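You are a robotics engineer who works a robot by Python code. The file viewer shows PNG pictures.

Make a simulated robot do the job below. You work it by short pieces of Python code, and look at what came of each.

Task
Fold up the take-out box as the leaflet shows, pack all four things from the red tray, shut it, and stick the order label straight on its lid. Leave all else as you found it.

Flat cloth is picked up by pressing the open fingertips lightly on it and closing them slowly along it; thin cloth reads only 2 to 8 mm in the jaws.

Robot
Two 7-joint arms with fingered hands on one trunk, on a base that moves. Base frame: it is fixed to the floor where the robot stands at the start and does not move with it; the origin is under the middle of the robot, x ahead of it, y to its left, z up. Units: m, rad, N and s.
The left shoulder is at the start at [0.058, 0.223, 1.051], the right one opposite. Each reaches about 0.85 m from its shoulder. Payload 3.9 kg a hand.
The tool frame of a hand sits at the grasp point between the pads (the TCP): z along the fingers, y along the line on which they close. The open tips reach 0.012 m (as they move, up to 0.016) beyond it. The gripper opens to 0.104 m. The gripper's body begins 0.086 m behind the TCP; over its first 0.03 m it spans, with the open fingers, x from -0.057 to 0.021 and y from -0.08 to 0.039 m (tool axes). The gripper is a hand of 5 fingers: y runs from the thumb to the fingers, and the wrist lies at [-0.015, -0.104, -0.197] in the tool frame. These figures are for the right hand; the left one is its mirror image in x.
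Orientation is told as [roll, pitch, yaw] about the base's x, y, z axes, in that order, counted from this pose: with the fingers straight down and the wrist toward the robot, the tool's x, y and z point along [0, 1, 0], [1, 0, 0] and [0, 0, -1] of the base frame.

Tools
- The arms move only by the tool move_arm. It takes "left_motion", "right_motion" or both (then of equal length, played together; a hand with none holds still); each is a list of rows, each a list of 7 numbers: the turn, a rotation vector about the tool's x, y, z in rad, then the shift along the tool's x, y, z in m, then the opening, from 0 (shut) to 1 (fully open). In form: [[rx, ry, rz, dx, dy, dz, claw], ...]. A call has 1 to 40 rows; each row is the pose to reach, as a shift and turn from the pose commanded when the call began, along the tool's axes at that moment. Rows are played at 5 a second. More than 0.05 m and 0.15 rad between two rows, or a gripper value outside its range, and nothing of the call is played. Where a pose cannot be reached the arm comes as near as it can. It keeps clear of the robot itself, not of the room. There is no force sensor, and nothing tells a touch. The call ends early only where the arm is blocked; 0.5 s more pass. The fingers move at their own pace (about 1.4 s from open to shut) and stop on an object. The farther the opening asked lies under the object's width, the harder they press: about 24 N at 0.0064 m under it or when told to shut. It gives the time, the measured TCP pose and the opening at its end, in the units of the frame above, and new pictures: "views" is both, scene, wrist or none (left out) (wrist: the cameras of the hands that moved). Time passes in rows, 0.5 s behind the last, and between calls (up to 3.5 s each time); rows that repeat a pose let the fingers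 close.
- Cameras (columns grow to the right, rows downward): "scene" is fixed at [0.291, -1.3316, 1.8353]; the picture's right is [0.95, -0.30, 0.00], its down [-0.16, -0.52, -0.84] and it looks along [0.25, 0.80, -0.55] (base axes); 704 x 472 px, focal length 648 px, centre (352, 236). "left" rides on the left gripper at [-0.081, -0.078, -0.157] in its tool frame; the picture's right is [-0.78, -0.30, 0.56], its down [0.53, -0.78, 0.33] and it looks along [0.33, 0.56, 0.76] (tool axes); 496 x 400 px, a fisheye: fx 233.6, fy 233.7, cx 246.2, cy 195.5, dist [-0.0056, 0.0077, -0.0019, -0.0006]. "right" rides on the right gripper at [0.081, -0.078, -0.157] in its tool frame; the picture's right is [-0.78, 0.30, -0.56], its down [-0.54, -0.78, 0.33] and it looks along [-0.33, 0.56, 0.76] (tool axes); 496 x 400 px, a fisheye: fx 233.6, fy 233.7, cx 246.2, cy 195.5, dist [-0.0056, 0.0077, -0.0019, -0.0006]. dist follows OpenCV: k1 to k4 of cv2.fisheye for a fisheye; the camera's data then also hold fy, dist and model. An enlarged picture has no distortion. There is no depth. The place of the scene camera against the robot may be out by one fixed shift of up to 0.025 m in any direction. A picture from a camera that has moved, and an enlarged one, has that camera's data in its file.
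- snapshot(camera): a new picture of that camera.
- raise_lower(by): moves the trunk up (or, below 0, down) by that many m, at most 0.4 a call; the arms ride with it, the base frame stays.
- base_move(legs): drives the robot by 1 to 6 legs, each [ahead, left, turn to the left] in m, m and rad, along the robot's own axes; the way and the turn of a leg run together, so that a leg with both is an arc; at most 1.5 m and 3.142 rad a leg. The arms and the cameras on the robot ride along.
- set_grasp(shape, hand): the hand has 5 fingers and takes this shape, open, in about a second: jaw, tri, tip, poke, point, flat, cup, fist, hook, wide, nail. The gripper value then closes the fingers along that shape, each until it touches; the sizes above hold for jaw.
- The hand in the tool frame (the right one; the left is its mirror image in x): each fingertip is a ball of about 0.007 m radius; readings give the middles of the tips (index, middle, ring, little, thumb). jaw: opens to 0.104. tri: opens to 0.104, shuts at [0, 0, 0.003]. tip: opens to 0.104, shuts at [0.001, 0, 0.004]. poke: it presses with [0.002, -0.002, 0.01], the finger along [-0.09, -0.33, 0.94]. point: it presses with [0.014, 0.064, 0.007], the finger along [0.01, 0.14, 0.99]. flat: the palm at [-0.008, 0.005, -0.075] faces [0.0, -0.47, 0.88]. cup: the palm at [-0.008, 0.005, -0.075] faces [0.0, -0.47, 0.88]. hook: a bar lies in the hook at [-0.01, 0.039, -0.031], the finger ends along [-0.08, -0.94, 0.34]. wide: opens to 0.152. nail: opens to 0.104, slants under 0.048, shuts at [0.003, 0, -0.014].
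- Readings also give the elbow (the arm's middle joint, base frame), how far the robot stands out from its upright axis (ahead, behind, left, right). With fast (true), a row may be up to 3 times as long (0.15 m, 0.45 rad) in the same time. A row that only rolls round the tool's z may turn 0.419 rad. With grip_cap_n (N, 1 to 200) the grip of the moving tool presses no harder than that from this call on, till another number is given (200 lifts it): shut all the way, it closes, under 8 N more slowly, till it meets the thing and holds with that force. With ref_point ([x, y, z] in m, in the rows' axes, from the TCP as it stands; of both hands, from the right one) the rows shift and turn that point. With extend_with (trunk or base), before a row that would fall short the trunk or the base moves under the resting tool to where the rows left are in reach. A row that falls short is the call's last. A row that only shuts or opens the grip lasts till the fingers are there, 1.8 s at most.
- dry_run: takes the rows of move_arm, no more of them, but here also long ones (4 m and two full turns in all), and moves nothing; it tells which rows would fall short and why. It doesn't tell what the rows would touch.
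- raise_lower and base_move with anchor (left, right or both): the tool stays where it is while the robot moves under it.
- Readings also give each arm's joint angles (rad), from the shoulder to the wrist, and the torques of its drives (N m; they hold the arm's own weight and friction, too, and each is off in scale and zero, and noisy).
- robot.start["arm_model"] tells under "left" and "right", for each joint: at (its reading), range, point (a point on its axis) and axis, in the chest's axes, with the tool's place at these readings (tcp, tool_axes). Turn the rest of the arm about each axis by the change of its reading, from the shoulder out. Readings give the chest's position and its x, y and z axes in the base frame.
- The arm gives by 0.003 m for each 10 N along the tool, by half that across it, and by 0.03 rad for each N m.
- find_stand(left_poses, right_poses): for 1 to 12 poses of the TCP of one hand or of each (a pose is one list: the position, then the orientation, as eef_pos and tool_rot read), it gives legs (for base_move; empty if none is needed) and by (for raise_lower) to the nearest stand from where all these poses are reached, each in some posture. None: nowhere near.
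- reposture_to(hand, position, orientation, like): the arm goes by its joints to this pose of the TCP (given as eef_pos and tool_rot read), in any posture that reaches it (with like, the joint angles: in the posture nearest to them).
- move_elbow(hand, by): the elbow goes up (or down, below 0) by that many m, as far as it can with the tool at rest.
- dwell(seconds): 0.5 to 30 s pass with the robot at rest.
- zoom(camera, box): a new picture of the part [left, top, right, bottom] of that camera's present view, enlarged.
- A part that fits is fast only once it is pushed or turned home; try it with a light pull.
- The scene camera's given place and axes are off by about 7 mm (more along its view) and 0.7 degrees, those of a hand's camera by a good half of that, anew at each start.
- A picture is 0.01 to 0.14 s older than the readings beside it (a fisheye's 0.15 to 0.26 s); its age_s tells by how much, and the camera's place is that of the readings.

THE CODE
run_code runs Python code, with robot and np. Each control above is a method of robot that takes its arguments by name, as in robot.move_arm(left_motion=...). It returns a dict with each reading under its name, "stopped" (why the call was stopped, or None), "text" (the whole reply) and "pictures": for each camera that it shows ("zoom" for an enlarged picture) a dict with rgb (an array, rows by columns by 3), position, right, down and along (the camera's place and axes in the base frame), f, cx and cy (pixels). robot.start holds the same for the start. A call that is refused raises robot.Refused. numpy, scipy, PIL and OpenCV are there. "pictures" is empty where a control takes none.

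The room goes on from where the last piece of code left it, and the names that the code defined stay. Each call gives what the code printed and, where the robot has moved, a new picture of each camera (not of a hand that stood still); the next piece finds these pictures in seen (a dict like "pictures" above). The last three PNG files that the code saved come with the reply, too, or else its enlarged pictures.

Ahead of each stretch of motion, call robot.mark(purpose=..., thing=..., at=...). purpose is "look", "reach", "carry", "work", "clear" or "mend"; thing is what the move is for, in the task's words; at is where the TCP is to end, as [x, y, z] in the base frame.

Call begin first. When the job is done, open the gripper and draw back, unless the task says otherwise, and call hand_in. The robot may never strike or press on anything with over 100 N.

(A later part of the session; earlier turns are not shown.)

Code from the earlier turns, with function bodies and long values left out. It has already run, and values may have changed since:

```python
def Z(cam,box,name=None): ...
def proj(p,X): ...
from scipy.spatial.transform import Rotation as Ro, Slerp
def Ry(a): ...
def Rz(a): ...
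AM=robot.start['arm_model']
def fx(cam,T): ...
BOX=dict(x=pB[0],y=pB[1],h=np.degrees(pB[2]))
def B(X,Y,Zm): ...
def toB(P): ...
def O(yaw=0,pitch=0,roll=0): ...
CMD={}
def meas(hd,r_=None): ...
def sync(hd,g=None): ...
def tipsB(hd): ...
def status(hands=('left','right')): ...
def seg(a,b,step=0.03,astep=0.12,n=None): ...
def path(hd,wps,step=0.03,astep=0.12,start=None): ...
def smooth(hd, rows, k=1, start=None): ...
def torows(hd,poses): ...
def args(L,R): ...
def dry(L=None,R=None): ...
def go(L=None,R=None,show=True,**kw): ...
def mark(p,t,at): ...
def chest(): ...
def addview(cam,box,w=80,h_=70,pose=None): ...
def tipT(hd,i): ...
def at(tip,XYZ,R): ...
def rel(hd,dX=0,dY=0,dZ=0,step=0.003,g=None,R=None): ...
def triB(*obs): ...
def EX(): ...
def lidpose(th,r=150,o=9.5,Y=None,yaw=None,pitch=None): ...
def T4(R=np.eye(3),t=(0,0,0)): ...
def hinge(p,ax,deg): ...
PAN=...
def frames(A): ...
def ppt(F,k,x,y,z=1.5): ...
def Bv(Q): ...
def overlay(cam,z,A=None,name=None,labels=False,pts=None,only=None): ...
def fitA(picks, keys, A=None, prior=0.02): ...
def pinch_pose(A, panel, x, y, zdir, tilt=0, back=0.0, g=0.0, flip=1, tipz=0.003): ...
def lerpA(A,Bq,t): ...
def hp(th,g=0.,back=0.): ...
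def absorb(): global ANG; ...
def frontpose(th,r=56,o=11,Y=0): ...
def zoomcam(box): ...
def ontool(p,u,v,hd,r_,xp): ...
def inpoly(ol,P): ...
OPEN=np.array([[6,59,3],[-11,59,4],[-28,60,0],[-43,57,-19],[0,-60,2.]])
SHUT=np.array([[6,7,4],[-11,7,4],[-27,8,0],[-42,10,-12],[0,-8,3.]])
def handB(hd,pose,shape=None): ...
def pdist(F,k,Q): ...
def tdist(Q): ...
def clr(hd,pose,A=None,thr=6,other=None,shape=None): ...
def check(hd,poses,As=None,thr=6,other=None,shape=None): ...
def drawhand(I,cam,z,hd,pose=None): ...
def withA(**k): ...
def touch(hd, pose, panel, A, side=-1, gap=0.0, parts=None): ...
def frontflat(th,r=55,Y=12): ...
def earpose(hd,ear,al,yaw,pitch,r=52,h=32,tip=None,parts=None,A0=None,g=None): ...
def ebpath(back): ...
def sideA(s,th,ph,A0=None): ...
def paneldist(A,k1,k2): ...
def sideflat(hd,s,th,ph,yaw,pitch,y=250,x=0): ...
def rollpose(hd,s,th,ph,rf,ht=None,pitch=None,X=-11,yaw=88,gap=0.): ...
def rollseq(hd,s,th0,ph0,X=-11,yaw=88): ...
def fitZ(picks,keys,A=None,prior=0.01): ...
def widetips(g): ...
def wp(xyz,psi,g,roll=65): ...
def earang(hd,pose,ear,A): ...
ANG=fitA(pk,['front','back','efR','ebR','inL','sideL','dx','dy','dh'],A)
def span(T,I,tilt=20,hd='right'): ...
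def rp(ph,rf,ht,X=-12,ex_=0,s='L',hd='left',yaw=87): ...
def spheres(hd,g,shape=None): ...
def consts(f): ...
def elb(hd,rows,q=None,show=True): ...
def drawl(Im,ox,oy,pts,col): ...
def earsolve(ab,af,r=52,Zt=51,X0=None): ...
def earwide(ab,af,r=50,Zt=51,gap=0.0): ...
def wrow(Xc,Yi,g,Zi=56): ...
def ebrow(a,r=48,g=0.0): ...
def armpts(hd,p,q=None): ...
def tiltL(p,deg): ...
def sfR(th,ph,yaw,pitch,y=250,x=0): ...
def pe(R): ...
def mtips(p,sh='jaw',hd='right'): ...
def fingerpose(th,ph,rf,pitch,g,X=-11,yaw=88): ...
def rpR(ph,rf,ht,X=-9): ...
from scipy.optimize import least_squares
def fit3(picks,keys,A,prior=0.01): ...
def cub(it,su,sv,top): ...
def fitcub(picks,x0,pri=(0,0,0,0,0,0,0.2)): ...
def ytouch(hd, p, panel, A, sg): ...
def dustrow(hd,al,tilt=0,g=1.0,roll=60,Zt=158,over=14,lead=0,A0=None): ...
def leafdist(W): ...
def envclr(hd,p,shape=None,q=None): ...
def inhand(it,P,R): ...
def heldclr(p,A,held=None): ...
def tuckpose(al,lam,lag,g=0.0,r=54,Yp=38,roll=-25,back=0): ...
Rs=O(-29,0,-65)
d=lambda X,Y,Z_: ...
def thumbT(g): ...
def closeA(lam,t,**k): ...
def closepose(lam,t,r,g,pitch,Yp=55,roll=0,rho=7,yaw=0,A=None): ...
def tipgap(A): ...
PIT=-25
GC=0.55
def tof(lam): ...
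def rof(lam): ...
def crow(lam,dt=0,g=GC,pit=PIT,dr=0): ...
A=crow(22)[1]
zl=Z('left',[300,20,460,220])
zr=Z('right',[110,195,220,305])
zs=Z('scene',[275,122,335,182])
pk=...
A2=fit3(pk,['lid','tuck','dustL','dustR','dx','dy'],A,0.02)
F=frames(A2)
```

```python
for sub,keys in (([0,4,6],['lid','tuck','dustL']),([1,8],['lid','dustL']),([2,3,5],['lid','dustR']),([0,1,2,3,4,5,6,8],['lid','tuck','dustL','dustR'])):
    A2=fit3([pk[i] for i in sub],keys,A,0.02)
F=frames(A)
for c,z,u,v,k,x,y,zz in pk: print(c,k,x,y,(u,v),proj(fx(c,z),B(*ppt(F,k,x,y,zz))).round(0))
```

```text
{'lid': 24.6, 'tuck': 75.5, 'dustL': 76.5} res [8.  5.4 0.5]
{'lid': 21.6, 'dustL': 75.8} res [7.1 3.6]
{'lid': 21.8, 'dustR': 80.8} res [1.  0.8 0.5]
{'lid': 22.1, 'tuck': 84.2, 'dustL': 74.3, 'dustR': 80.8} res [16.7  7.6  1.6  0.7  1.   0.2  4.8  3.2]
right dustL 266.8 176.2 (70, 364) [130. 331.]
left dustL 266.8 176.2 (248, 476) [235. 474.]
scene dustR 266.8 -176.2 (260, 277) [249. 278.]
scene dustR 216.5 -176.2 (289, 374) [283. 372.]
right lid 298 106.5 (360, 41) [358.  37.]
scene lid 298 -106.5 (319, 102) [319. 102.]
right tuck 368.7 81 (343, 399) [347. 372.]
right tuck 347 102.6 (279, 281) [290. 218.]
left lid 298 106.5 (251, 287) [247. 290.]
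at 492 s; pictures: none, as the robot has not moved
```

```python
pk2=[('right',zr,70,364,'dustL',216.5,176.2,1.5),pk[2],pk[3],pk[4],pk[5],pk[8],pk[1]]
A2=fit3(pk2,['lid','dustL','dustR'],A,0.02)
A2=fit3(pk2[:5],['lid','dustL','dustR'],A,0.02)
A2['tuck']=80
overlay('right',zr,A2,'b.png',only=['lid','tuck','dustL','rimL'])
zr2=Z('right',[115,225,160,285]); overlay('right',zr2,A2,'a.png',only=['dustL','rimL'])
zl2=Z('left',[225,165,275,215],'c.png')
F=frames(A2)
for k,sg in (('dustL',1),('dustR',-1)):
    print(k,[ppt(F,k,x,y,0).round(1).tolist() for x,y in PAN[k][3][:7]])
```

```text
{'lid': 21.9, 'dustL': 79.8, 'dustR': 80.8} res [4.6 1.3 0.7 1.2 0.3 3.2 7.7]
{'lid': 22.1, 'dustL': 80.0, 'dustR': 80.8} res [4.1 1.7 0.7 0.9 0.3]
dustL [[78.7, 108.0, 81.5], [68.3, 109.8, 80.1], [55.3, 111.9, 81.6], [41.4, 114.0, 85.9], [26.2, 116.1, 93.9], [10.7, 118.1, 104.5], [-6.2, 120.1, 118.4]]
dustR [[78.7, -108.0, 81.5], [68.2, -109.7, 80.1], [55.2, -111.6, 81.6], [41.3, -113.5, 85.8], [26.1, -115.4, 93.9], [10.5, -117.3, 104.5], [-6.3, -119.1, 118.3]]
at 495 s; pictures: b.png, a.png, c.png
```

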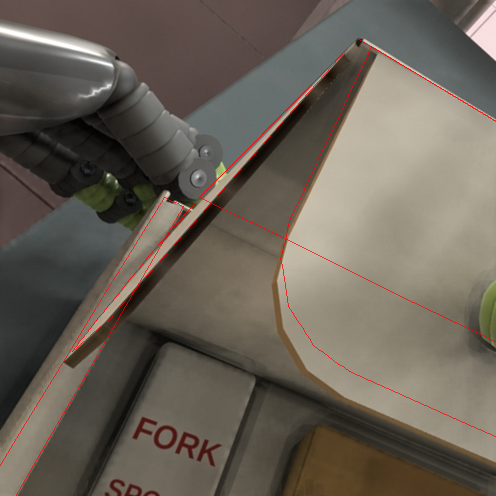

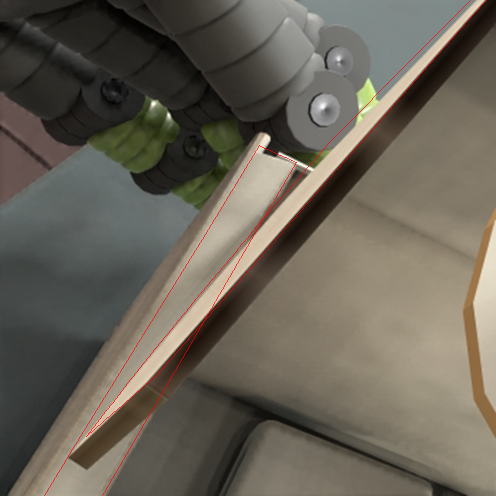

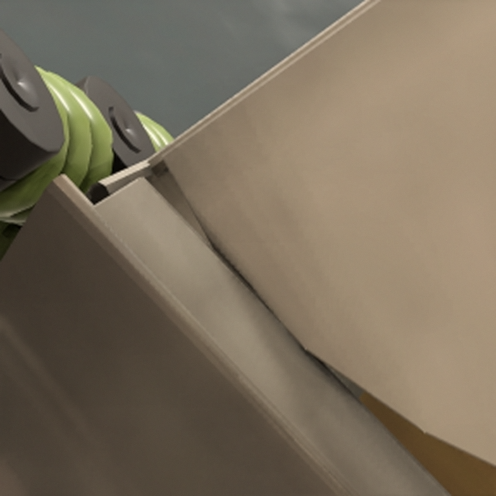

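```python
OFF=np.array([1.0,0,-1.0])
rows=[crow(l)[0] for l in (23.5,25,26.5,28)]
t=dry(R=rows)
if t.startswith('every'):
    mark('work','box lid',rows[-1][0]); go(R=rows)
    A=crow(28)[1]; A.update(dustL=80,dustR=80.8)
    zs=Z('scene',[275,122,335,182]); overlay('scene',zs,A,'a.png',only=['lid','tuck','dustR'])
    zr=Z('right',[105,195,215,305]); overlay('right',zr,A,'b.png',only=['lid','tuck','dustL','rimL'])
    zl2=Z('left',[225,165,275,215],'c.png')
```

```text
every row is in reach
right fingertips at the last pose, as now bent (base frame): [[0.6, 0.621, 1.021], [0.611, 0.608, 1.022], [0.619, 0.594, 1.024], [0.625, 0.58, 1.037], [0.55, 0.578, 0.992]]
t 498.4 stopped None
right tcp [  1.2  54.7 222.9] err [-2.8 -0.3  2.9] rot err [ 0.2  0.2 -0.2] w 0.0579 q [ 1.98 -0.05 -1.54  1.42  0.74 -1.4   1.42]
   index [ 35.7  60.7 233.8] middle [ 35.3  43.7 234.4] thumb [-30.2  55.1 204.7] tq [14.43, 2.41, 6.12, -2.19, -0.77, 0.12, -0.04]
at 501 s; pictures: scene, right, a.png, b.png, c.png
```

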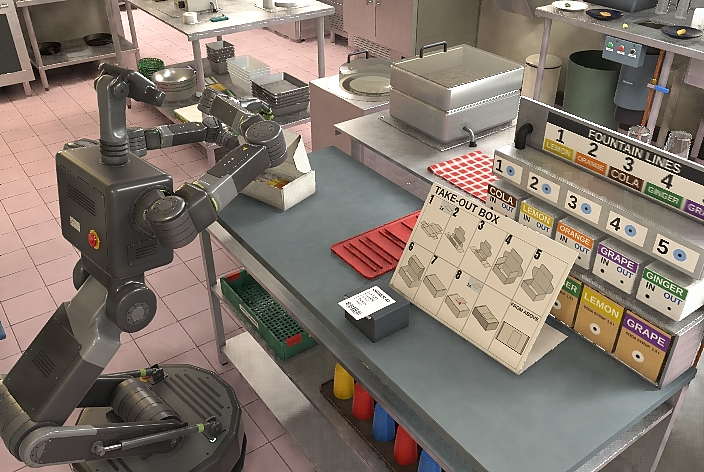

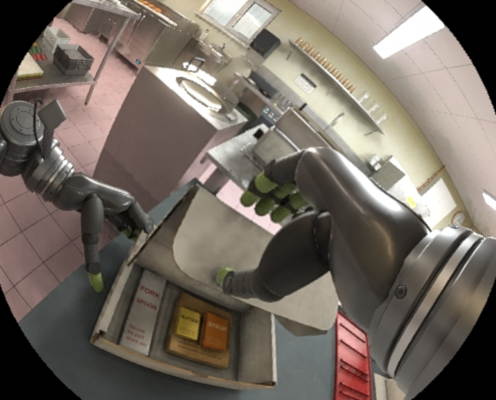

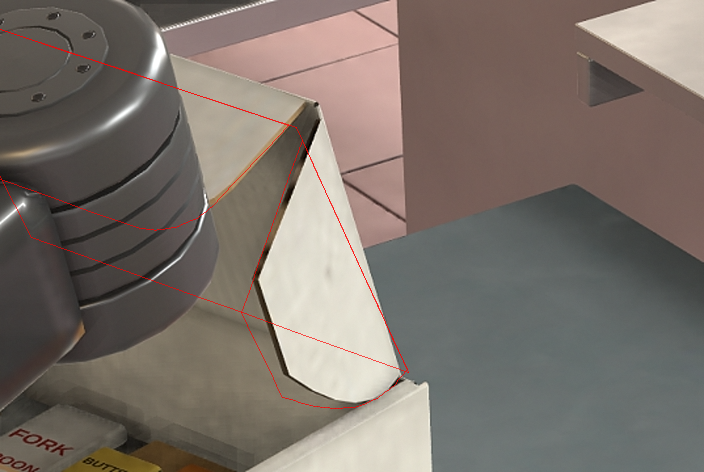

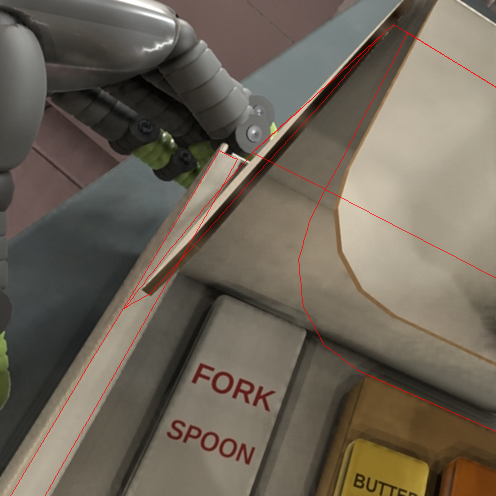

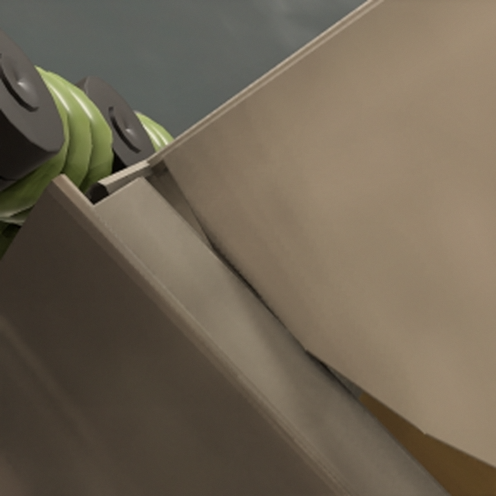

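```python
n,C,r_=spheres('right',0.5,'jaw')
for a,b_,c in zip(n,C,r_):
    if a.startswith(('index','thumb','middle')): print(a,b_.round(0),c)
print(set(n))
```

```text
index [ 10.  31. -78.] 8.5
index [ 10.  31. -71.] 8.5
index [  9.  31. -63.] 8.5
index [  9.  32. -56.] 8.5
index [  9.  32. -48.] 8.5
index [  8.  32. -41.] 8.5
index [  8.  32. -34.] 8.5
index [  7.  32. -26.] 8.5
index [  7.  32. -19.] 8.5
index [  7.  33. -11.] 8.5
index_tip [ 6. 33. -4.] 8.5
index_tip [ 6. 33.  4.] 8.5
middle [-11.  37. -84.] 8.5
middle [-11.  38. -76.] 8.5
middle [-11.  40. -68.] 8.5
middle [-11.  41. -60.] 8.5
middle [-11.  41. -52.] 8.5
middle [-11.  42. -44.] 8.5
middle [-11.  41. -36.] 8.5
middle [-11.  40. -28.] 8.5
middle [-11.  39. -20.] 8.5
middle [-11.  37. -12.] 8.5
middle_tip [-11.  35.  -4.] 8.5
middle_tip [-11.  33.   4.] 8.5
thumb [  0. -28. -85.] 16.0
thumb [  0. -29. -77.] 15.74025974025974
thumb [  0. -29. -69.] 15.480519480519481
thumb [  0. -30. -61.] 15.220779220779221
thumb [  0. -30. -53.] 14.659090909090908
thumb [  0. -31. -45.] 12.386363636363635
thumb [  0. -31. -37.] 10.113636363636365
thumb [  0. -32. -29.] 9.654545454545454
thumb [  0. -32. -21.] 9.290909090909091
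thumb [  0. -33. -13.] 8.954545454545455
thumb_tip [  0. -33.  -5.] 8.727272727272727
thumb_tip [  0. -34.   2.] 8.5
{np.str_('middle_tip'), np.str_('cam'), np.str_('little_tip'), np.str_('thumb'), np.str_('index'), np.str_('middle'), np.str_('wrist'), np.str_('palm'), np.str_('little'), np.str_('thumb_tip'), np.str_('index_tip'), np.str_('ring_tip'), np.str_('ring')}
at 501 s; pictures: none, as the robot has not moved
```

```python
def tipT(hd,i,g):
    T=(SHUT+(OPEN-SHUT)*g)[i]/1000.; return T*np.array([1 if hd=='right' else -1,1,1])
def tiltY(R,a): return Rz(BOX['h'])@Ry(a)@Rz(BOX['h']).T@R
def cornerL(lam,de,R,g,s=112,rho=7.5,gap=0):
    A=withA(lid=lam,tuck=61.3,dustL=de,dustR=de); F=frames(A); Fl=np.linalg.inv(F['lid']); Fd=np.linalg.inv(F['dustL'])
    Rb_=Rz(BOX['h']).T@R
    def f(x):
        i=Fl@np.r_[x+Rb_@tipT('left',0,g)*1000,1]; t=Fd@np.r_[x+Rb_@tipT('left',4,g)*1000,1]
        return [i[0]-152.7-s,i[2]+rho+gap,t[2]+rho]
    x=least_squares(f,[20,110,170]).x
    i=Fl@np.r_[x+Rb_@tipT('left',0,g)*1000,1]; t=Fd@np.r_[x+Rb_@tipT('left',4,g)*1000,1]
    return (B(*x),R,g),A,dict(iY=round(i[1]),ts=round(t[0]-152.7),td=round(t[1]-106.5))
print(np.array(AM['left']['range']).round(2).tolist())
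for psi in (-15,-25,-35):
  for g in (0.5,0.6):
    R=tiltY(Rs,psi)
    for lam,de in ((21.5,78),(21.5,92),(37,91)):
        p,A,inf=cornerL(lam,de,R,g); q,el,wr,e,m=armpts('left',p)
        print(psi,g,lam,de,toB(p[0]).round(0),inf,q.round(2),e,m,clr('left',p,A,4,CMD['right'] if de==78 else None))
```

```text
[[-1.15, 2.97], [-0.4, 2.57], [-2.57, 2.57], [0.03, 2.51], [-2.86, 2.86], [-2.01, 2.01], [-3.0, 3.0]]
-15 0.5 21.5 78 [ 29. 111. 179.] {'iY': 90, 'ts': 110, 'td': 51} [ 1.51  0.89 -1.2   1.15 -0.63  1.03  2.92] 0.0 0.08 {'lid': 'index_tip -1, middle_tip 1', 'dustL': 'thumb_tip -1'}
-15 0.5 21.5 92 [ 29.  99. 179.] {'iY': 78, 'ts': 110, 'td': 47} [ 1.51  0.88 -1.2   1.17 -0.64  1.    2.94] 0.0 0.07 {'lid': 'index_tip -1, middle_tip 1', 'dustL': 'thumb_tip -1'}
-15 0.5 37 91 [  1. 100. 168.] {'iY': 79, 'ts': 125, 'td': 46} [ 1.46  0.97 -1.2   1.33 -0.63  0.93  2.95] 0.1 0.05 {'lid': 'middle_tip -3, ring_tip -1, index_tip -1', 'dustL': 'thumb_tip -1'}
-15 0.6 21.5 78 [ 25. 110. 177.] {'iY': 86, 'ts': 110, 'td': 60} [ 1.5   0.9  -1.2   1.18 -0.63  1.02  2.93] 0.0 0.08 {'lid': 'index_tip -1, middle_tip 1', 'dustL': 'thumb_tip -1'}
-15 0.6 21.5 92 [ 25.  96. 177.] {'iY': 72, 'ts': 110, 'td': 56} [ 1.5   0.89 -1.2   1.2  -0.64  0.99  2.94] 0.0 0.06 {'lid': 'index_tip -1, middle_tip 1', 'dustL': 'thumb_tip -1'}
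-15 0.6 37 91 [ -4.  97. 166.] {'iY': 73, 'ts': 128, 'td': 55} [ 1.45  0.97 -1.2   1.36 -0.63  0.91  2.96] 0.1 0.05 {'lid': 'middle_tip -3, ring_tip -1, index_tip -1', 'dustL': 'thumb_tip 2'}
-25 0.5 21.5 78 [ 31. 111. 175.] {'iY': 89, 'ts': 100, 'td': 49} [ 1.45  0.91 -1.14  1.21 -0.63  0.96  2.76] 0.0 0.25 {'lid': 'index_tip -1', 'dustL': 'thumb_tip -1'}
-25 0.5 21.5 92 [ 31.  99. 175.] {'iY': 78, 'ts': 100, 'td': 46} [ 1.45  0.9  -1.15  1.22 -0.64  0.93  2.77] 0.0 0.23 {'lid': 'index_tip -1', 'dustL': 'thumb_tip -1'}
-25 0.5 37 91 [  3. 100. 164.] {'iY': 79, 'ts': 115, 'td': 47} [ 1.39  0.98 -1.14  1.38 -0.63  0.86  2.78] 0.1 0.22 {'lid': 'index_tip -1, middle_tip -0', 'dustL': 'thumb_tip -1'}
-25 0.6 21.5 78 [ 27. 110. 173.] {'iY': 86, 'ts': 99, 'td': 59} [ 1.44  0.92 -1.14  1.23 -0.62  0.94  2.76] 0.0 0.24 {'lid': 'index_tip -1, index 3', 'dustL': 'thumb_tip -1'}
-25 0.6 21.5 92 [ 27.  96. 173.] {'iY': 72, 'ts': 99, 'td': 55} [ 1.44  0.91 -1.15  1.25 -0.64  0.91  2.78] 0.0 0.23 {'lid': 'index_tip -1, index 3', 'dustL': 'thumb_tip -1'}
-25 0.6 37 91 [ -1.  97. 162.] {'iY': 73, 'ts': 117, 'td': 56} [ 1.39  0.99 -1.14  1.4  -0.63  0.84  2.78] 0.1 0.22 {'lid': 'index_tip -1, middle_tip -0', 'dustL': 'thumb_tip -1'}
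-35 0.5 21.5 78 [ 34. 110. 171.] {'iY': 89, 'ts': 91, 'td': 46} [ 1.38  0.92 -1.07  1.25 -0.62  0.9   2.58] 0.0 0.42 {'lid': 'index_tip -1, index 3', 'dustL': 'thumb_tip -1'}
-35 0.5 21.5 92 [ 34.  99. 171.] {'iY': 78, 'ts': 91, 'td': 43} [ 1.39  0.91 -1.08  1.26 -0.63  0.87  2.59] 0.0 0.41 {'lid': 'index_tip -1, index 3', 'dustL': 'thumb_tip -1'}
-35 0.5 37 91 [  6. 100. 160.] {'iY': 79, 'ts': 106, 'td': 47} [ 1.32  0.99 -1.06  1.41 -0.62  0.8   2.6 ] 0.1 0.4 {'lid': 'index_tip -1, middle_tip 3', 'dustL': 'thumb_tip -1'}
-35 0.6 21.5 78 [ 30. 109. 168.] {'iY': 85, 'ts': 88, 'td': 55} [ 1.37  0.93 -1.07  1.27 -0.62  0.89  2.58] 0.0 0.42 {'lid': 'index_tip -1, index 2', 'dustL': 'thumb_tip -1, index 4'}
-35 0.6 21.5 92 [ 30.  96. 168.] {'iY': 72, 'ts': 88, 'td': 52} [ 1.38  0.92 -1.08  1.29 -0.63  0.86  2.6 ] 0.0 0.41 {'lid': 'index_tip -1, index 2', 'dustL': 'thumb_tip -1'}
-35 0.6 37 91 [  2.  97. 157.] {'iY': 73, 'ts': 105, 'td': 56} [ 1.31  1.   -1.06  1.43 -0.62  0.79  2.6 ] 0.1 0.4 {'lid': 'index_tip -1, middle_tip 3', 'dustL': 'thumb_tip -1'}
at 501 s; pictures: none, as the robot has not moved
```

```python
GL=0.52
def RL(lam): return tiltY(Rs,-27-(lam-21.5))
def flapR(lam,de,R,g=GC,s=88,d=50,rho=7.5):
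    A=withA(lid=lam,tuck=61.3,dustL=de,dustR=de); F=frames(A)
    return (at(thumbT(g),ppt(F,'dustR',152.7+s,-106.5-d,-rho),R),R,g),A
for R in (O(0,-25,25),O(10,-25,25),O(0,-25,35),O(15,-25,35)):
    for lam,de in ((21.5,74),(21.5,92),(37,91)):
        p,A=flapR(lam,de,R); q,el,wr,e,m=armpts('right',p); print(lam,de,toB(p[0]).round(0),el,m,clr('right',p,A,14,cornerL(lam,de,RL(lam),GL,115)[0]))
    print()
pL0,A0,inf=cornerL(21.5,76,RL(21.5),GL,115); print(toB(pL0[0]),inf)
dB=lambda X,Y,Z_: Rz(BOX['h'])@np.array([X,Y,Z_])/1000
Anow=withA(lid=22.5,tuck=91,dustL=80,dustR=80)
L1=path('left',[(CMD['left'][0]+dB(8,14,12),None,1.0,0.012),(pL0[0]+dB(14,24,-40),tiltY(Rs,-18),0.8,0.025),(pL0[0]+dB(9,14,2),RL(21.5),0.6,0.02)])
L1=smooth('left',L1,1)
L1+=path('left',[(pL0[0]+dB(3,4,1),None,GL,0.006),(pL0[0],None,GL,0.003)],start=L1[-1])
print(len(L1)); check('left',L1,[Anow]*len(L1),5); dry(L=L1)
```

```text
21.5 74 [  41. -130.  167.] [-327. -453.  254.] 0.85 {'dustR': 'thumb_tip -1, thumb 5'}
21.5 92 [  36. -115.  165.] [-322. -446.  252.] 0.84 {'lid': 'index 10, index_tip 10', 'dustR': 'thumb_tip -1, thumb 5, index 10'}
37 91 [  21. -116.  143.] [-329. -454.  240.] 0.77 {'lid': 'index_tip 12', 'dustR': 'thumb_tip -1, thumb 5, index_tip 12'}

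21.5 74 [  40. -124.  167.] [-329. -455.  253.] 0.94 {'dustR': 'thumb_tip -1, thumb 6'}
21.5 92 [  36. -109.  165.] [-324. -449.  255.] 0.92 {'lid': 'index 7, index_tip 9, middle_tip 13', 'tuck': 'index 12', 'dustR': 'thumb_tip -1, thumb 6, index 7'}
37 91 [  21. -110.  143.] [-332. -459.  251.] 0.85 {'lid': 'index_tip 10, middle_tip 12, index 12', 'dustR': 'thumb_tip -1, thumb 6, middle_tip 12'}

21.5 74 [  41. -130.  167.] [-337. -465.  241.] 0.89 {'dustR': 'thumb_tip -1, thumb 7'}
21.5 92 [  36. -115.  165.] [-332. -458.  237.] 0.87 {'lid': 'index_tip 11, index 11', 'dustR': 'thumb_tip -1, thumb 8, index_tip 11'}
37 91 [  21. -116.  143.] [-341. -466.  223.] 0.8 {'lid': 'index_tip 12', 'dustR': 'thumb_tip -1, thumb 8, index_tip 12'}

21.5 74 [  40. -122.  167.] [-328. -435.  171.] 0.94 {'lid': 'index_tip 12', 'dustR': 'thumb_tip -1, thumb 9, index_tip 12'}
21.5 92 [  36. -107.  165.] [-326. -435.  179.] 0.94 {'lid': 'index 7, index_tip 8, middle_tip 12', 'dustR': 'thumb_tip -1, index 7, thumb 8'}
37 91 [  20. -108.  143.] [-338. -451.  180.] 0.98 {'lid': 'index_tip 9, middle_tip 10, index 12', 'dustR': 'thumb_tip -1, thumb 8, middle_tip 10'}

[ 29.92350252 112.30239919 176.20704354] {'iY': 91, 'ts': 101, 'td': 52}
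13
0 [ 41. 117.  53.] {'back': 'index_tip 2, index 4'}
1 [ 44. 123.  62.] {'back': 'index_tip 5'}
2 [ 45. 127.  78.] {'back': 'index_tip 3', 'lid': 'index_tip 3'}
10 [ 33. 116. 177.] {'lid': 'index_tip 4'}
11 [ 31. 114. 177.] {'lid': 'index_tip 3'}
12 [ 30. 112. 176.] {'lid': 'index_tip 1', 'dustL': 'thumb_tip 3'}
every row is in reach
left fingertips at the last pose, as now bent (base frame): [[0.616, 0.657, 0.994], [0.623, 0.667, 0.982], [0.627, 0.68, 0.972], [0.623, 0.705, 0.972], [0.511, 0.656, 0.944]]
at 503 s; pictures: scene
```

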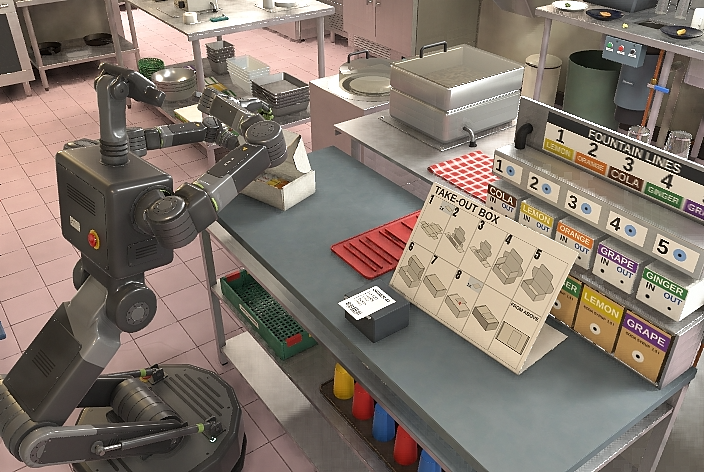

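```python
L1=path('left',[(CMD['left'][0]+dB(13,16,12),None,1.0,0.013),(pL0[0]+dB(20,26,-50),tiltY(Rs,-16),0.85,0.025),(pL0[0]+dB(10,14,2),RL(21.5),0.6,0.02)])
L1=smooth('left',L1,1)
L1+=path('left',[(pL0[0]+dB(3,4,1),None,GL,0.006),(pL0[0],None,GL,0.003)],start=L1[-1])
check('left',L1,[Anow]*len(L1),5); t=dry(L=L1)
if t.startswith('every'):
    mark('mend','box lid and left dust flap',L1[-1][0]); go(L=L1)
    zr=Z('right',[70,150,250,330]); overlay('right',zr,Anow,'a.png',only=['lid','tuck','dustL'])
    zs=Z('scene',[215,90,335,220]); overlay('scene',zs,Anow,'b.png',only=['lid','tuck','dustR','front'])
```

```text
0 [ 44. 118.  53.] {'back': 'index_tip 5'}
10 [ 33. 116. 177.] {'lid': 'index_tip 4'}
11 [ 31. 114. 177.] {'lid': 'index_tip 3'}
12 [ 30. 112. 176.] {'lid': 'index_tip 1', 'dustL': 'thumb_tip 3'}
every row is in reach
left fingertips at the last pose, as now bent (base frame): [[0.616, 0.657, 0.994], [0.623, 0.667, 0.982], [0.627, 0.68, 0.972], [0.623, 0.705, 0.972], [0.511, 0.656, 0.944]]
t 509.1 stopped None
left tcp [ 30.6 110.2 177.6] err [ 0.7 -2.1  1.3] rot err [ 0.1 -0.1 -0.2] w 0.0547 q [ 1.46  0.93 -1.14  1.24 -0.61  0.94  2.73]
   index [ 51.7  87.5 193.6] middle [ 62.5  94.1 181. ] thumb [  2.9 125.  161.5] tq [11.3, 1.34, 4.81, 1.65, 1.27, -0.66, 0.03]
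at 509 s; pictures: scene, left, a.png, b.png
```

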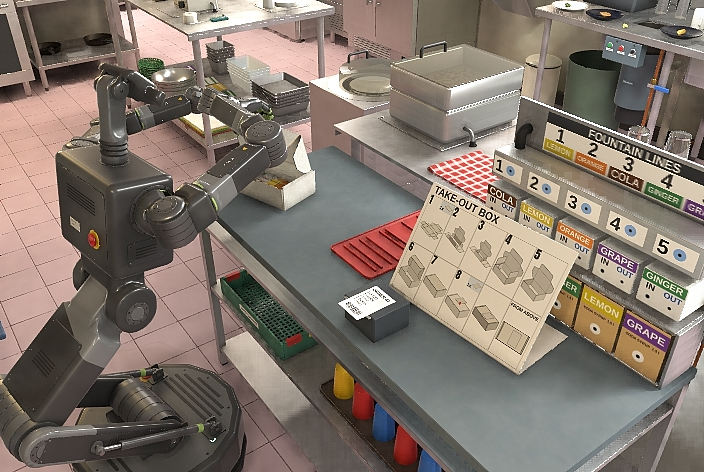

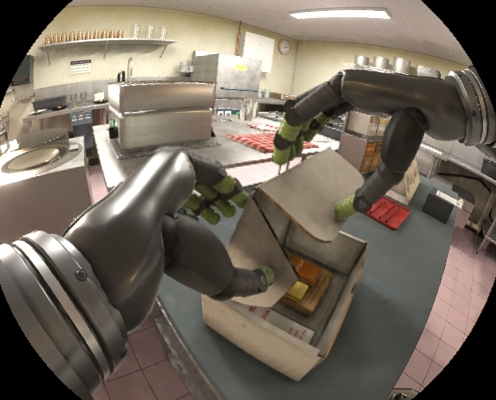

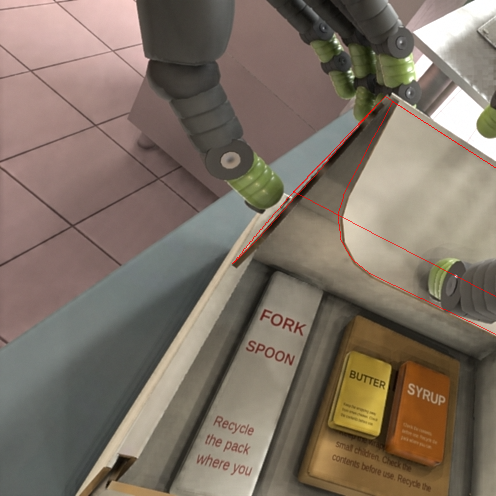

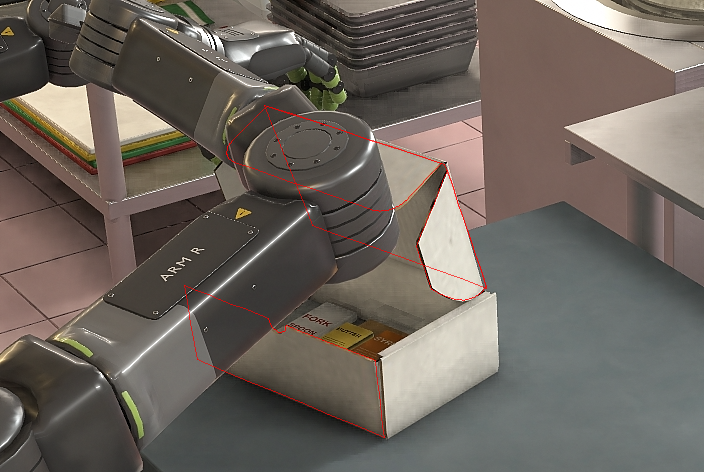

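```python
Rr=O(5,-25,28)
R1=[closepose(22,t_,61,GC,PIT,A=withA(lid=22,tuck=t_))[0] for t_ in (84,75,66,57)]
pR0,_=flapR(21,72,Rr); print(toB(pR0[0]),toB(R1[-1][0]))
e=toB(R1[-1][0]); f0=toB(pR0[0])
R2=path('right',[(B(e[0]+3,10,e[2]+12),O(0,-25,6)),(B(e[0]+8,-115,e[2]+5),O(3,-25,22)),(B(f0[0]-3,f0[1]-20,f0[2]+45),Rr),(B(f0[0],f0[1]-8,f0[2]),Rr)],step=0.03,start=R1[-1])
R2=smooth('right',R2,1,start=R1[-1])+[pR0]
Af=withA(lid=21,tuck=62,dustL=80,dustR=80)
check('right',R2,[Af]*len(R2),12); print(len(R1+R2)); t=dry(R=R1+R2)
```

```text
[  42.04536169 -128.8448347   167.59700152] [  8.00588614  55.         258.66092981]
0 [ 10.  33. 265.] {'tuck': 'thumb_tip 8'}
3 [ 13. -40. 268.] {'tuck': 'thumb_tip 12'}
4 [ 14. -65. 266.] {'tuck': 'thumb_tip 10'}
5 [ 15. -90. 265.] {'tuck': 'thumb_tip 9'}
6 [  18. -112.  260.] {'tuck': 'thumb_tip 8'}
12 [  42. -129.  168.] {'dustR': 'thumb_tip 6'}
17
every row is in reach
right fingertips at the last pose, as now bent (base frame): [[0.735, 0.497, 0.972], [0.748, 0.488, 0.965], [0.759, 0.478, 0.961], [0.772, 0.463, 0.965], [0.69, 0.45, 0.94]]
at 509 s; pictures: scene
```

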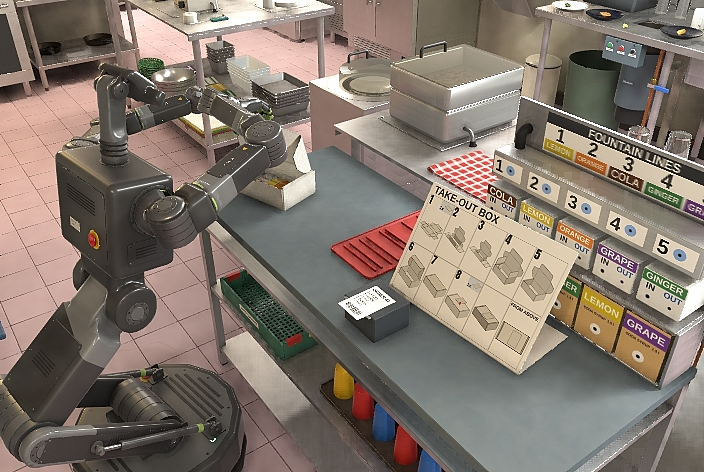

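```python
mark('mend','right dust flap',R2[-1][0]); go(R=R1+R2)
zr=Z('right',[120,130,340,350]); overlay('right',zr,Af,'a.png',only=['lid','tuck','dustR','rimR'])
zs=Z('scene',[215,90,345,220]); overlay('scene',zs,Af,'b.png',only=['lid','tuck','dustR','front'])
zl=Z('left',[190,140,400,390]); overlay('left',zl,Af,'c.png',only=['lid','tuck','dustL','dustR','front'])
```

```text
t 513.7 stopped None
right tcp [  40.1 -131.6  167.4] err [-2.  -2.7 -0.2] rot err [ 0. -0.  0.] w 0.0568 q [ 1.62  0.63 -1.36  1.61  0.95 -0.63  1.05]
   index [  72.3 -121.   181.4] middle [  76.6 -136.1  174.8] thumb [   8.5 -132.7  149.6] tq [16.59, 1.53, 8.31, -0.44, -0.6, 0.96, 0.05]
at 514 s; pictures: scene, right, a.png, b.png, c.png
```

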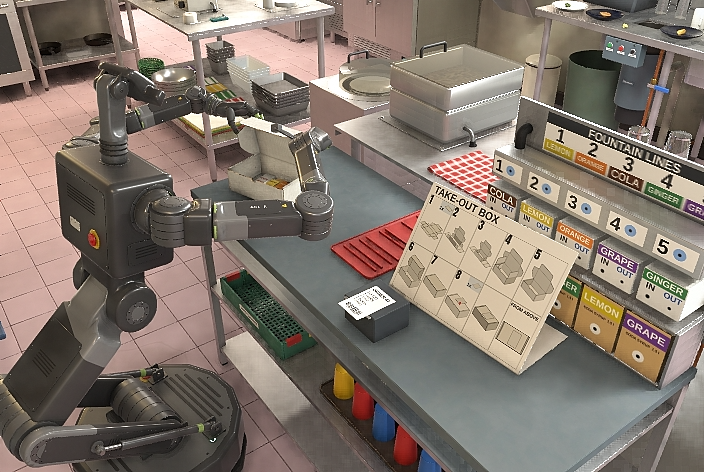

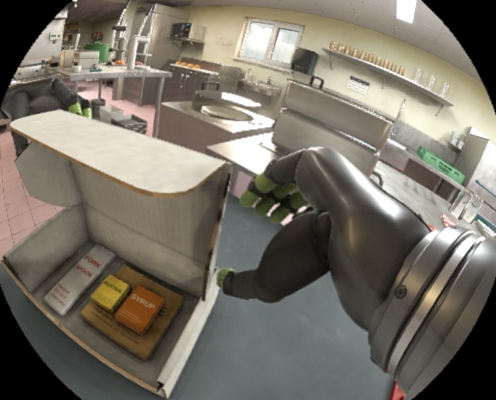

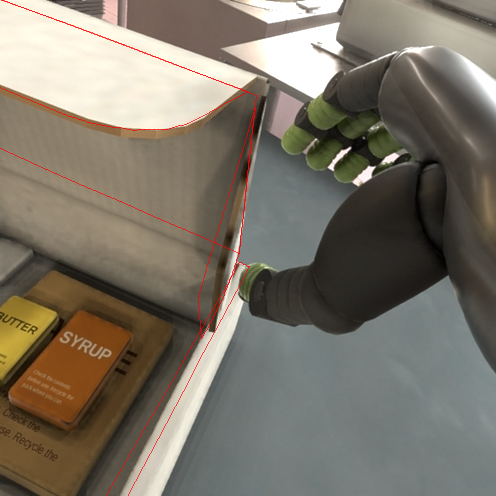

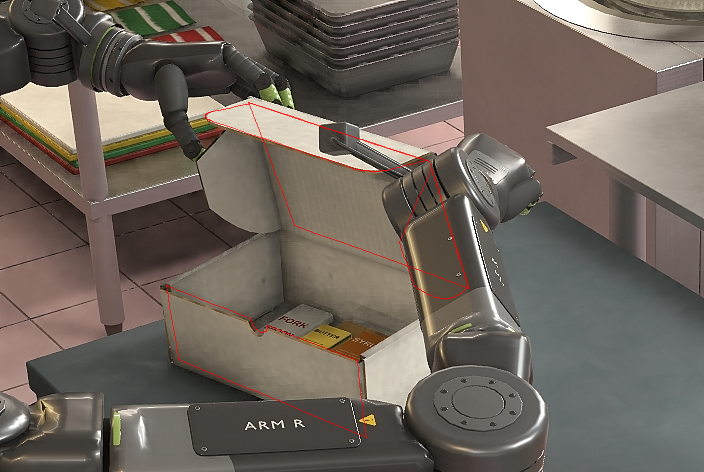

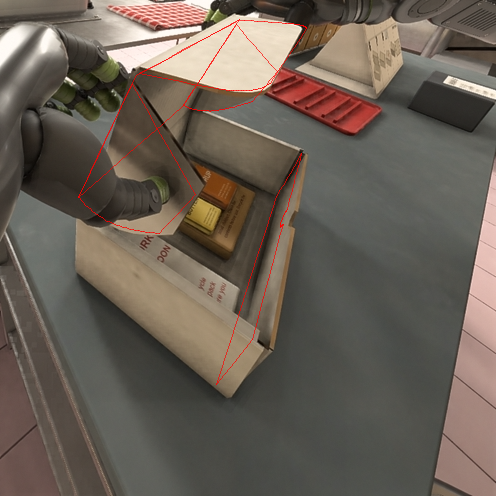

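```python
zs=Z('scene',[220,110,320,210],'a.png')
zl=Z('left',[190,250,380,390],'b.png')
zr=Z('right',[0,90,250,400],'c.png')
F=frames(ANG)
for nm,(k,x,y,z) in dict(sideL_ft=('sideL',-75.4,196.5,0),sideL_fb=('sideL',-75.4,117,0),sideL_bb=('sideL',75.4,117,0),frontL=('front',-152.3,115,0),frontR=('front',-152.3,-115,0)).items(): print(nm,ppt(F,k,x,y,z).round(1))
```

```text
sideL_ft [-75.4 118.5  81. ]
sideL_fb [-75.4 118.5   1.5]
sideL_bb [ 75.4 118.5   1.5]
frontL [-80.  115.   79.3]
frontR [ -80.  -115.    79.3]
at 514 s; pictures: a.png, b.png, c.png
```

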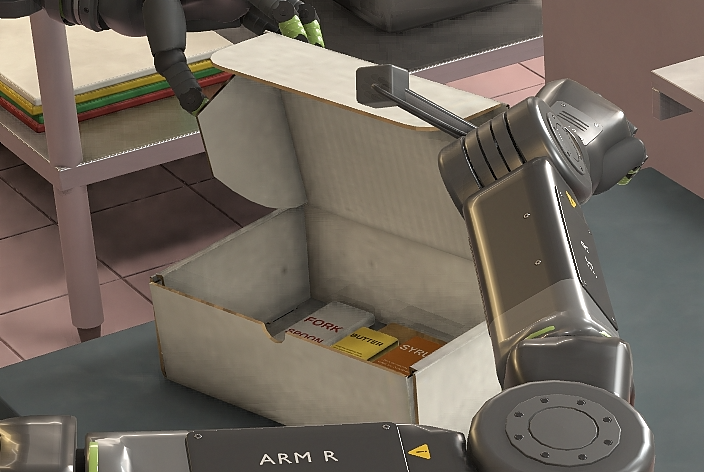

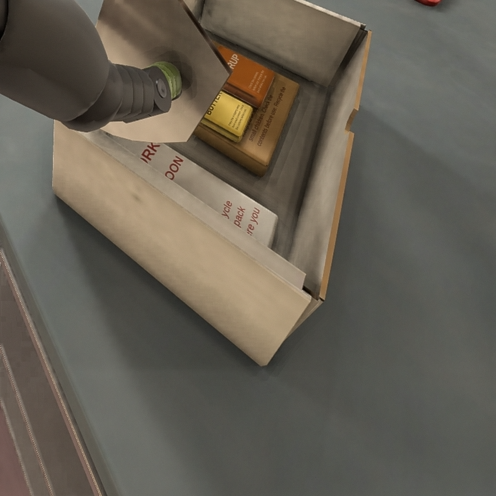

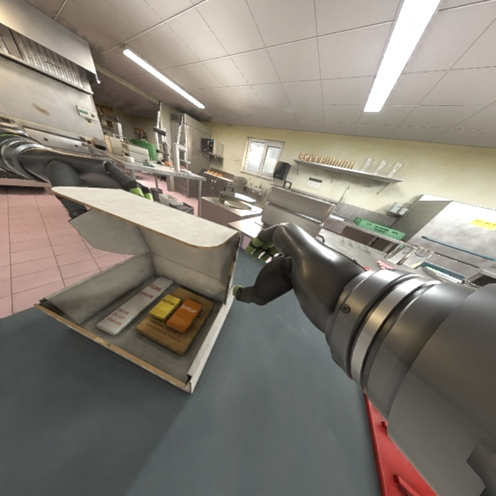

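```python
pk=[('left',zl,264,366,'sideL',-75.4,117,0),('left',zl,53,191,'sideL',75.4,117,0),('left',zl,325,299,'front',-152.3,115,0),('left',zl,372,31,'front',-152.3,-115,0),
('scene',zs,149,281,'front',-152.3,115,0),('scene',zs,408,376,'front',-152.3,-115,0),('scene',zs,268,32,'lid',298,106.5,0),('right',zr,238,233,'lid',298,-106.5,0),('right',zr,40,302,'front',-152.3,115,0),('right',zr,186,388,'front',-152.3,-115,0),
('left',zl,230,67,'dustL',266.8,176.2,0),('left',zl,187,142,'dustL',216.5,176.2,0),('scene',zs,197,115,'dustL',266.8,176.2,1.5),('scene',zs,213,177,'dustL',216.5,176.2,1.5)]
A2=fit3(pk,['dx','dy','dh','lid','dustL'],Af,0.01)
overlay('scene',zs,A2,'a.png',only=['lid','tuck','dustL','front','floor'])
overlay('left',zl,A2,'b.png',only=['lid','tuck','dustL','front','sideL'])
zr=Z('right',[120,130,340,350]); overlay('right',zr,A2,'c.png',only=['lid','tuck','dustR','rimR'])
```

```text
{'dx': -5.9, 'dy': -0.7, 'dh': 1.5, 'lid': 16.4, 'dustL': 78.5} res [ 0.6  0.6  2.6  2.9  2.   2.7  0.1  3.5 22.3  6.3  5.9  5.3  3.1  2.7]
at 514 s; pictures: a.png, b.png, c.png
```

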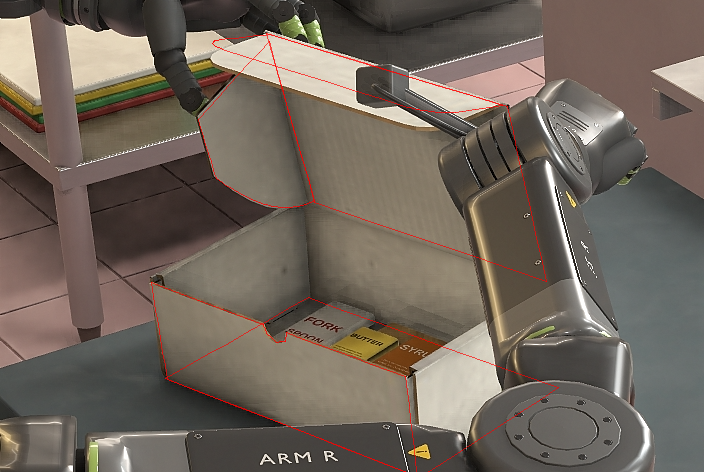

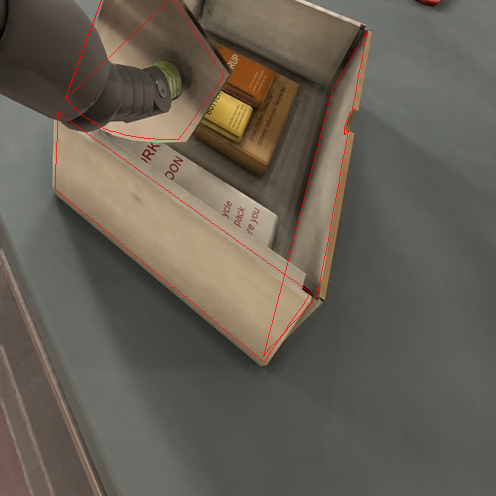

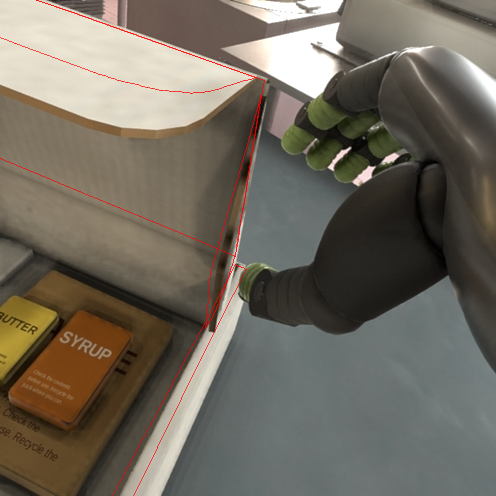

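```python
ANG.update(dx=A2['dx'],dy=A2['dy'],dh=A2['dh'],lid=16.4,tuck=68,dustL=79,dustR=80); absorb()
status()
def corner(hd,lam,de,R,g,s=None,ts=None,rho=7.3,gap=0):
    k='dustL' if hd=='left' else 'dustR'
    A=withA(lid=lam,dustL=de,dustR=de); F=frames(A); Fl=np.linalg.inv(F['lid']); Fd=np.linalg.inv(F[k]); Rb_=Rz(BOX['h']).T@R
    def it(x): return Fl@np.r_[x+Rb_@tipT(hd,0,g)*1000,1],Fd@np.r_[x+Rb_@tipT(hd,4,g)*1000,1]
    def f(x):
        i,t=it(x); return [(i[0]-152.7-s) if s else (t[0]-152.7-ts),i[2]+rho+gap,t[2]+rho]
    x=least_squares(f,[20,110 if hd=='left' else -110,170]).x; i,t=it(x)
    return (B(*x),R,g),A,dict(s=round(i[0]-152.7),iY=round(i[1]),ts=round(t[0]-152.7),td=round(abs(t[1])-106.5))
F=frames(ANG); Fl=np.linalg.inv(F['lid'])
for hd,k in (('left','dustL'),('right','dustR')):
    T=tipsB(hd); print(hd,(Fl@np.r_[T[0],1])[:3].round(1)-[152.7,0,0],(np.linalg.inv(F[k])@np.r_[T[4],1])[:3].round(1)-[152.7,0,0])
RLc=CMD['left'][1]; Rr2=O(5,-25,36)
for de in (74,90,105,122):
    pl,A,il=corner('left',16.4,de,RLc,GL,s=115); pr,_,ir=corner('right',16.4,de,Rr2,0.47,ts=86,gap=1)
    print(de,toB(pl[0]).round(0),il,clr('left',pl,A,6,pr),armpts('left',pl)[3:]); print('  ',toB(pr[0]).round(0),ir,clr('right',pr,A,6,pl),armpts('right',pr)[1:])
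```

```text
t 513.7 stopped None
left tcp [ 39.  110.4 177.6] err [ 0.1 -1.6  1.3] rot err [ 0.1 -0.1 -0.2] w 0.0547 q [ 1.46  0.93 -1.16  1.23 -0.6   0.94  2.71]
   index [ 59.5  87.1 193.6] middle [ 70.4  93.4 181. ] thumb [ 11.7 125.9 161.5] tq [11.24, 1.23, 4.88, 1.52, 1.45, -0.39, -0.02]
right tcp [  42.5 -132.1  167.4] err [-2.1 -2.7 -0.2] rot err [ 0. -0.  0.] w 0.0568 q [ 1.62  0.63 -1.36  1.61  0.95 -0.63  1.05]
   index [  75.  -122.4  181.4] middle [  78.9 -137.6  174.8] thumb [  10.9 -132.4  149.6] tq [16.59, 1.53, 8.31, -0.44, -0.6, 0.96, 0.05]
left [115.3  87.1  -4.9] [ 94.7 156.6  -8.5]
right [ 100.  -122.4  -17.4] [  83.3 -161.   -15.2]
74 [ 40. 113. 178.] {'s': 115, 'iY': 90, 'ts': 96, 'td': 50} {'lid': 'index_tip -1, index 3, middle_tip 6', 'dustL': 'thumb_tip -1, index 4, index_tip 5'} (0.0, 0.29)
   [  38. -129.  168.] {'s': 102, 'iY': -120, 'ts': 86, 'td': 56} {'dustR': 'thumb_tip -1'} (array([-346., -456.,  225.]), array([-108., -271.,  260.]), 0.1, 0.95)
90 [ 40.  99. 178.] {'s': 115, 'iY': 77, 'ts': 96, 'td': 46} {'lid': 'index_tip -1, index 3, middle_tip 6', 'dustL': 'thumb_tip -1'} (0.0, 0.28)
   [  38. -114.  168.] {'s': 102, 'iY': -105, 'ts': 86, 'td': 51} {'lid': 'index_tip -1, index 1', 'dustR': 'thumb_tip -1, index_tip -1, index 1'} (array([-340., -448.,  224.]), array([-108., -256.,  260.]), 0.0, 0.95)
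105 [ 40.  87. 178.] {'s': 115, 'iY': 65, 'ts': 96, 'td': 45} {'lid': 'index_tip -1, index 3, middle_tip 6', 'dustL': 'thumb_tip -1'} (0.0, 0.26)
   [  38. -101.  168.] {'s': 102, 'iY': -91, 'ts': 86, 'td': 51} {'lid': 'index -4, index_tip -1, middle_tip 3', 'dustR': 'index -4, thumb_tip -1, middle_tip 3'} (array([-334., -442.,  223.]), array([-108., -242.,  260.]), 0.0, 0.94)
122 [ 40.  72. 178.] {'s': 115, 'iY': 50, 'ts': 96, 'td': 48} {'lid': 'index_tip -1, index 3, middle_tip 6', 'dustL': 'thumb_tip -1, thumb 5'} (0.0, 0.25)
   [ 38. -84. 168.] {'s': 102, 'iY': -74, 'ts': 86, 'td': 55} {'lid': 'index -7, index_tip -1, middle_tip 3', 'tuck': 'index -6', 'dustR': 'index -3, thumb_tip -1'} (array([-326., -432.,  221.]), array([-108., -225.,  260.]), 0.0, 0.94)
at 514 s; pictures: none, as the robot has not moved
```

```python
ANG['lid']=17.3
for o in ((20,-15,40),(25,-15,50),(20,-20,55),(12,-12,45)):
  Rr2=O(*o); print(o,round(np.degrees(Ro.from_matrix(CMD['right'][1].T@Rr2).magnitude())))
  for de in (76,92,122):
    pl,A,il=corner('left',17.3,de,RLc,GL,s=115); pr,_,ir=corner('right',17.3,de,Rr2,0.51,ts=90,gap=1.5)
    print('  ',de,toB(pr[0]).round(0),ir,clr('right',pr,A,6,pl),armpts('right',pr)[1:])
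```

```text
(20, -15, 40) 26
   76 [  38. -119.  165.] {'s': 96, 'iY': -101, 'ts': 90, 'td': 56} {'lid': 'index_tip 0, index 4, middle_tip 6', 'dustR': 'thumb_tip -1, index_tip 1, index 4'} (array([-313., -401.,  184.]), array([ -44., -296.,  275.]), 0.1, 0.84)
   92 [  38. -104.  165.] {'s': 96, 'iY': -86, 'ts': 90, 'td': 52} {'lid': 'index_tip 0, index 3, middle_tip 5', 'dustR': 'thumb_tip -1, index 5'} (array([-309., -396.,  185.]), array([ -44., -281.,  275.]), 0.1, 0.83)
   122 [ 38. -75. 165.] {'s': 96, 'iY': -57, 'ts': 90, 'td': 56} {'lid': 'index_tip 0, index 3, middle_tip 5', 'dustR': 'thumb_tip -1, thumb 5'} (array([-302., -384.,  188.]), array([ -44., -252.,  275.]), 0.1, 0.79)
(25, -15, 50) 37
   76 [  40. -116.  166.] {'s': 97, 'iY': -96, 'ts': 90, 'td': 54} {'lid': 'index_tip 0, index 4, middle_tip 5', 'dustR': 'thumb_tip -1, index_tip 3, index 4'} (array([-298., -366.,  168.]), array([ -11., -317.,  250.]), 0.2, 0.72)
   92 [  40. -101.  166.] {'s': 97, 'iY': -82, 'ts': 90, 'td': 50} {'lid': 'index_tip 0, index 4, middle_tip 5', 'dustR': 'thumb_tip -1'} (array([-296., -361.,  167.]), array([ -11., -302.,  250.]), 0.2, 0.7)
   122 [ 40. -74. 166.] {'s': 97, 'iY': -54, 'ts': 90, 'td': 53} {'lid': 'index_tip 0, index 4, middle_tip 5', 'dustR': 'thumb_tip -1, thumb 5'} (array([-292., -350.,  166.]), array([ -11., -274.,  250.]), 0.2, 0.67)
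(20, -20, 55) 37
   76 [  38. -119.  168.] {'s': 103, 'iY': -103, 'ts': 90, 'td': 56} {'lid': 'index_tip 0, middle_tip 5, index 6', 'dustR': 'thumb_tip -1, index_tip 1, middle_tip 5'} (array([-314., -376.,  140.]), array([ -29., -325.,  227.]), 0.2, 0.75)
   92 [  38. -104.  168.] {'s': 103, 'iY': -88, 'ts': 90, 'td': 52} {'lid': 'index_tip 0, index 3, middle_tip 5', 'dustR': 'thumb_tip -1, index 4'} (array([-312., -371.,  139.]), array([ -29., -310.,  227.]), 0.2, 0.74)
   122 [ 38. -75. 168.] {'s': 103, 'iY': -59, 'ts': 90, 'td': 56} {'lid': 'index_tip 0, index 3, middle_tip 5', 'dustR': 'thumb_tip -1'} (array([-307., -361.,  139.]), array([ -29., -281.,  227.]), 0.2, 0.7)
(12, -12, 45) 25
   76 [  37. -124.  163.] {'s': 92, 'iY': -111, 'ts': 90, 'td': 59} {'lid': 'index_tip 1', 'dustR': 'thumb_tip -1, index_tip 1'} (array([-324., -417.,  183.]), array([ -58., -298.,  267.]), 0.1, 0.9)
   92 [  37. -108.  163.] {'s': 92, 'iY': -95, 'ts': 90, 'td': 55} {'lid': 'index_tip 0, middle_tip 2, index 2', 'dustR': 'thumb_tip -1, middle_tip 2, index 2'} (array([-319., -412.,  185.]), array([ -58., -282.,  267.]), 0.1, 0.89)
   122 [ 37. -77. 163.] {'s': 92, 'iY': -64, 'ts': 90, 'td': 60} {'lid': 'index_tip 0, middle_tip 2, index 2', 'dustR': 'thumb_tip -1, thumb 6'} (array([-310., -400.,  189.]), array([ -58., -251.,  267.]), 0.1, 0.84)
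at 514 s; pictures: none, as the robot has not moved
```

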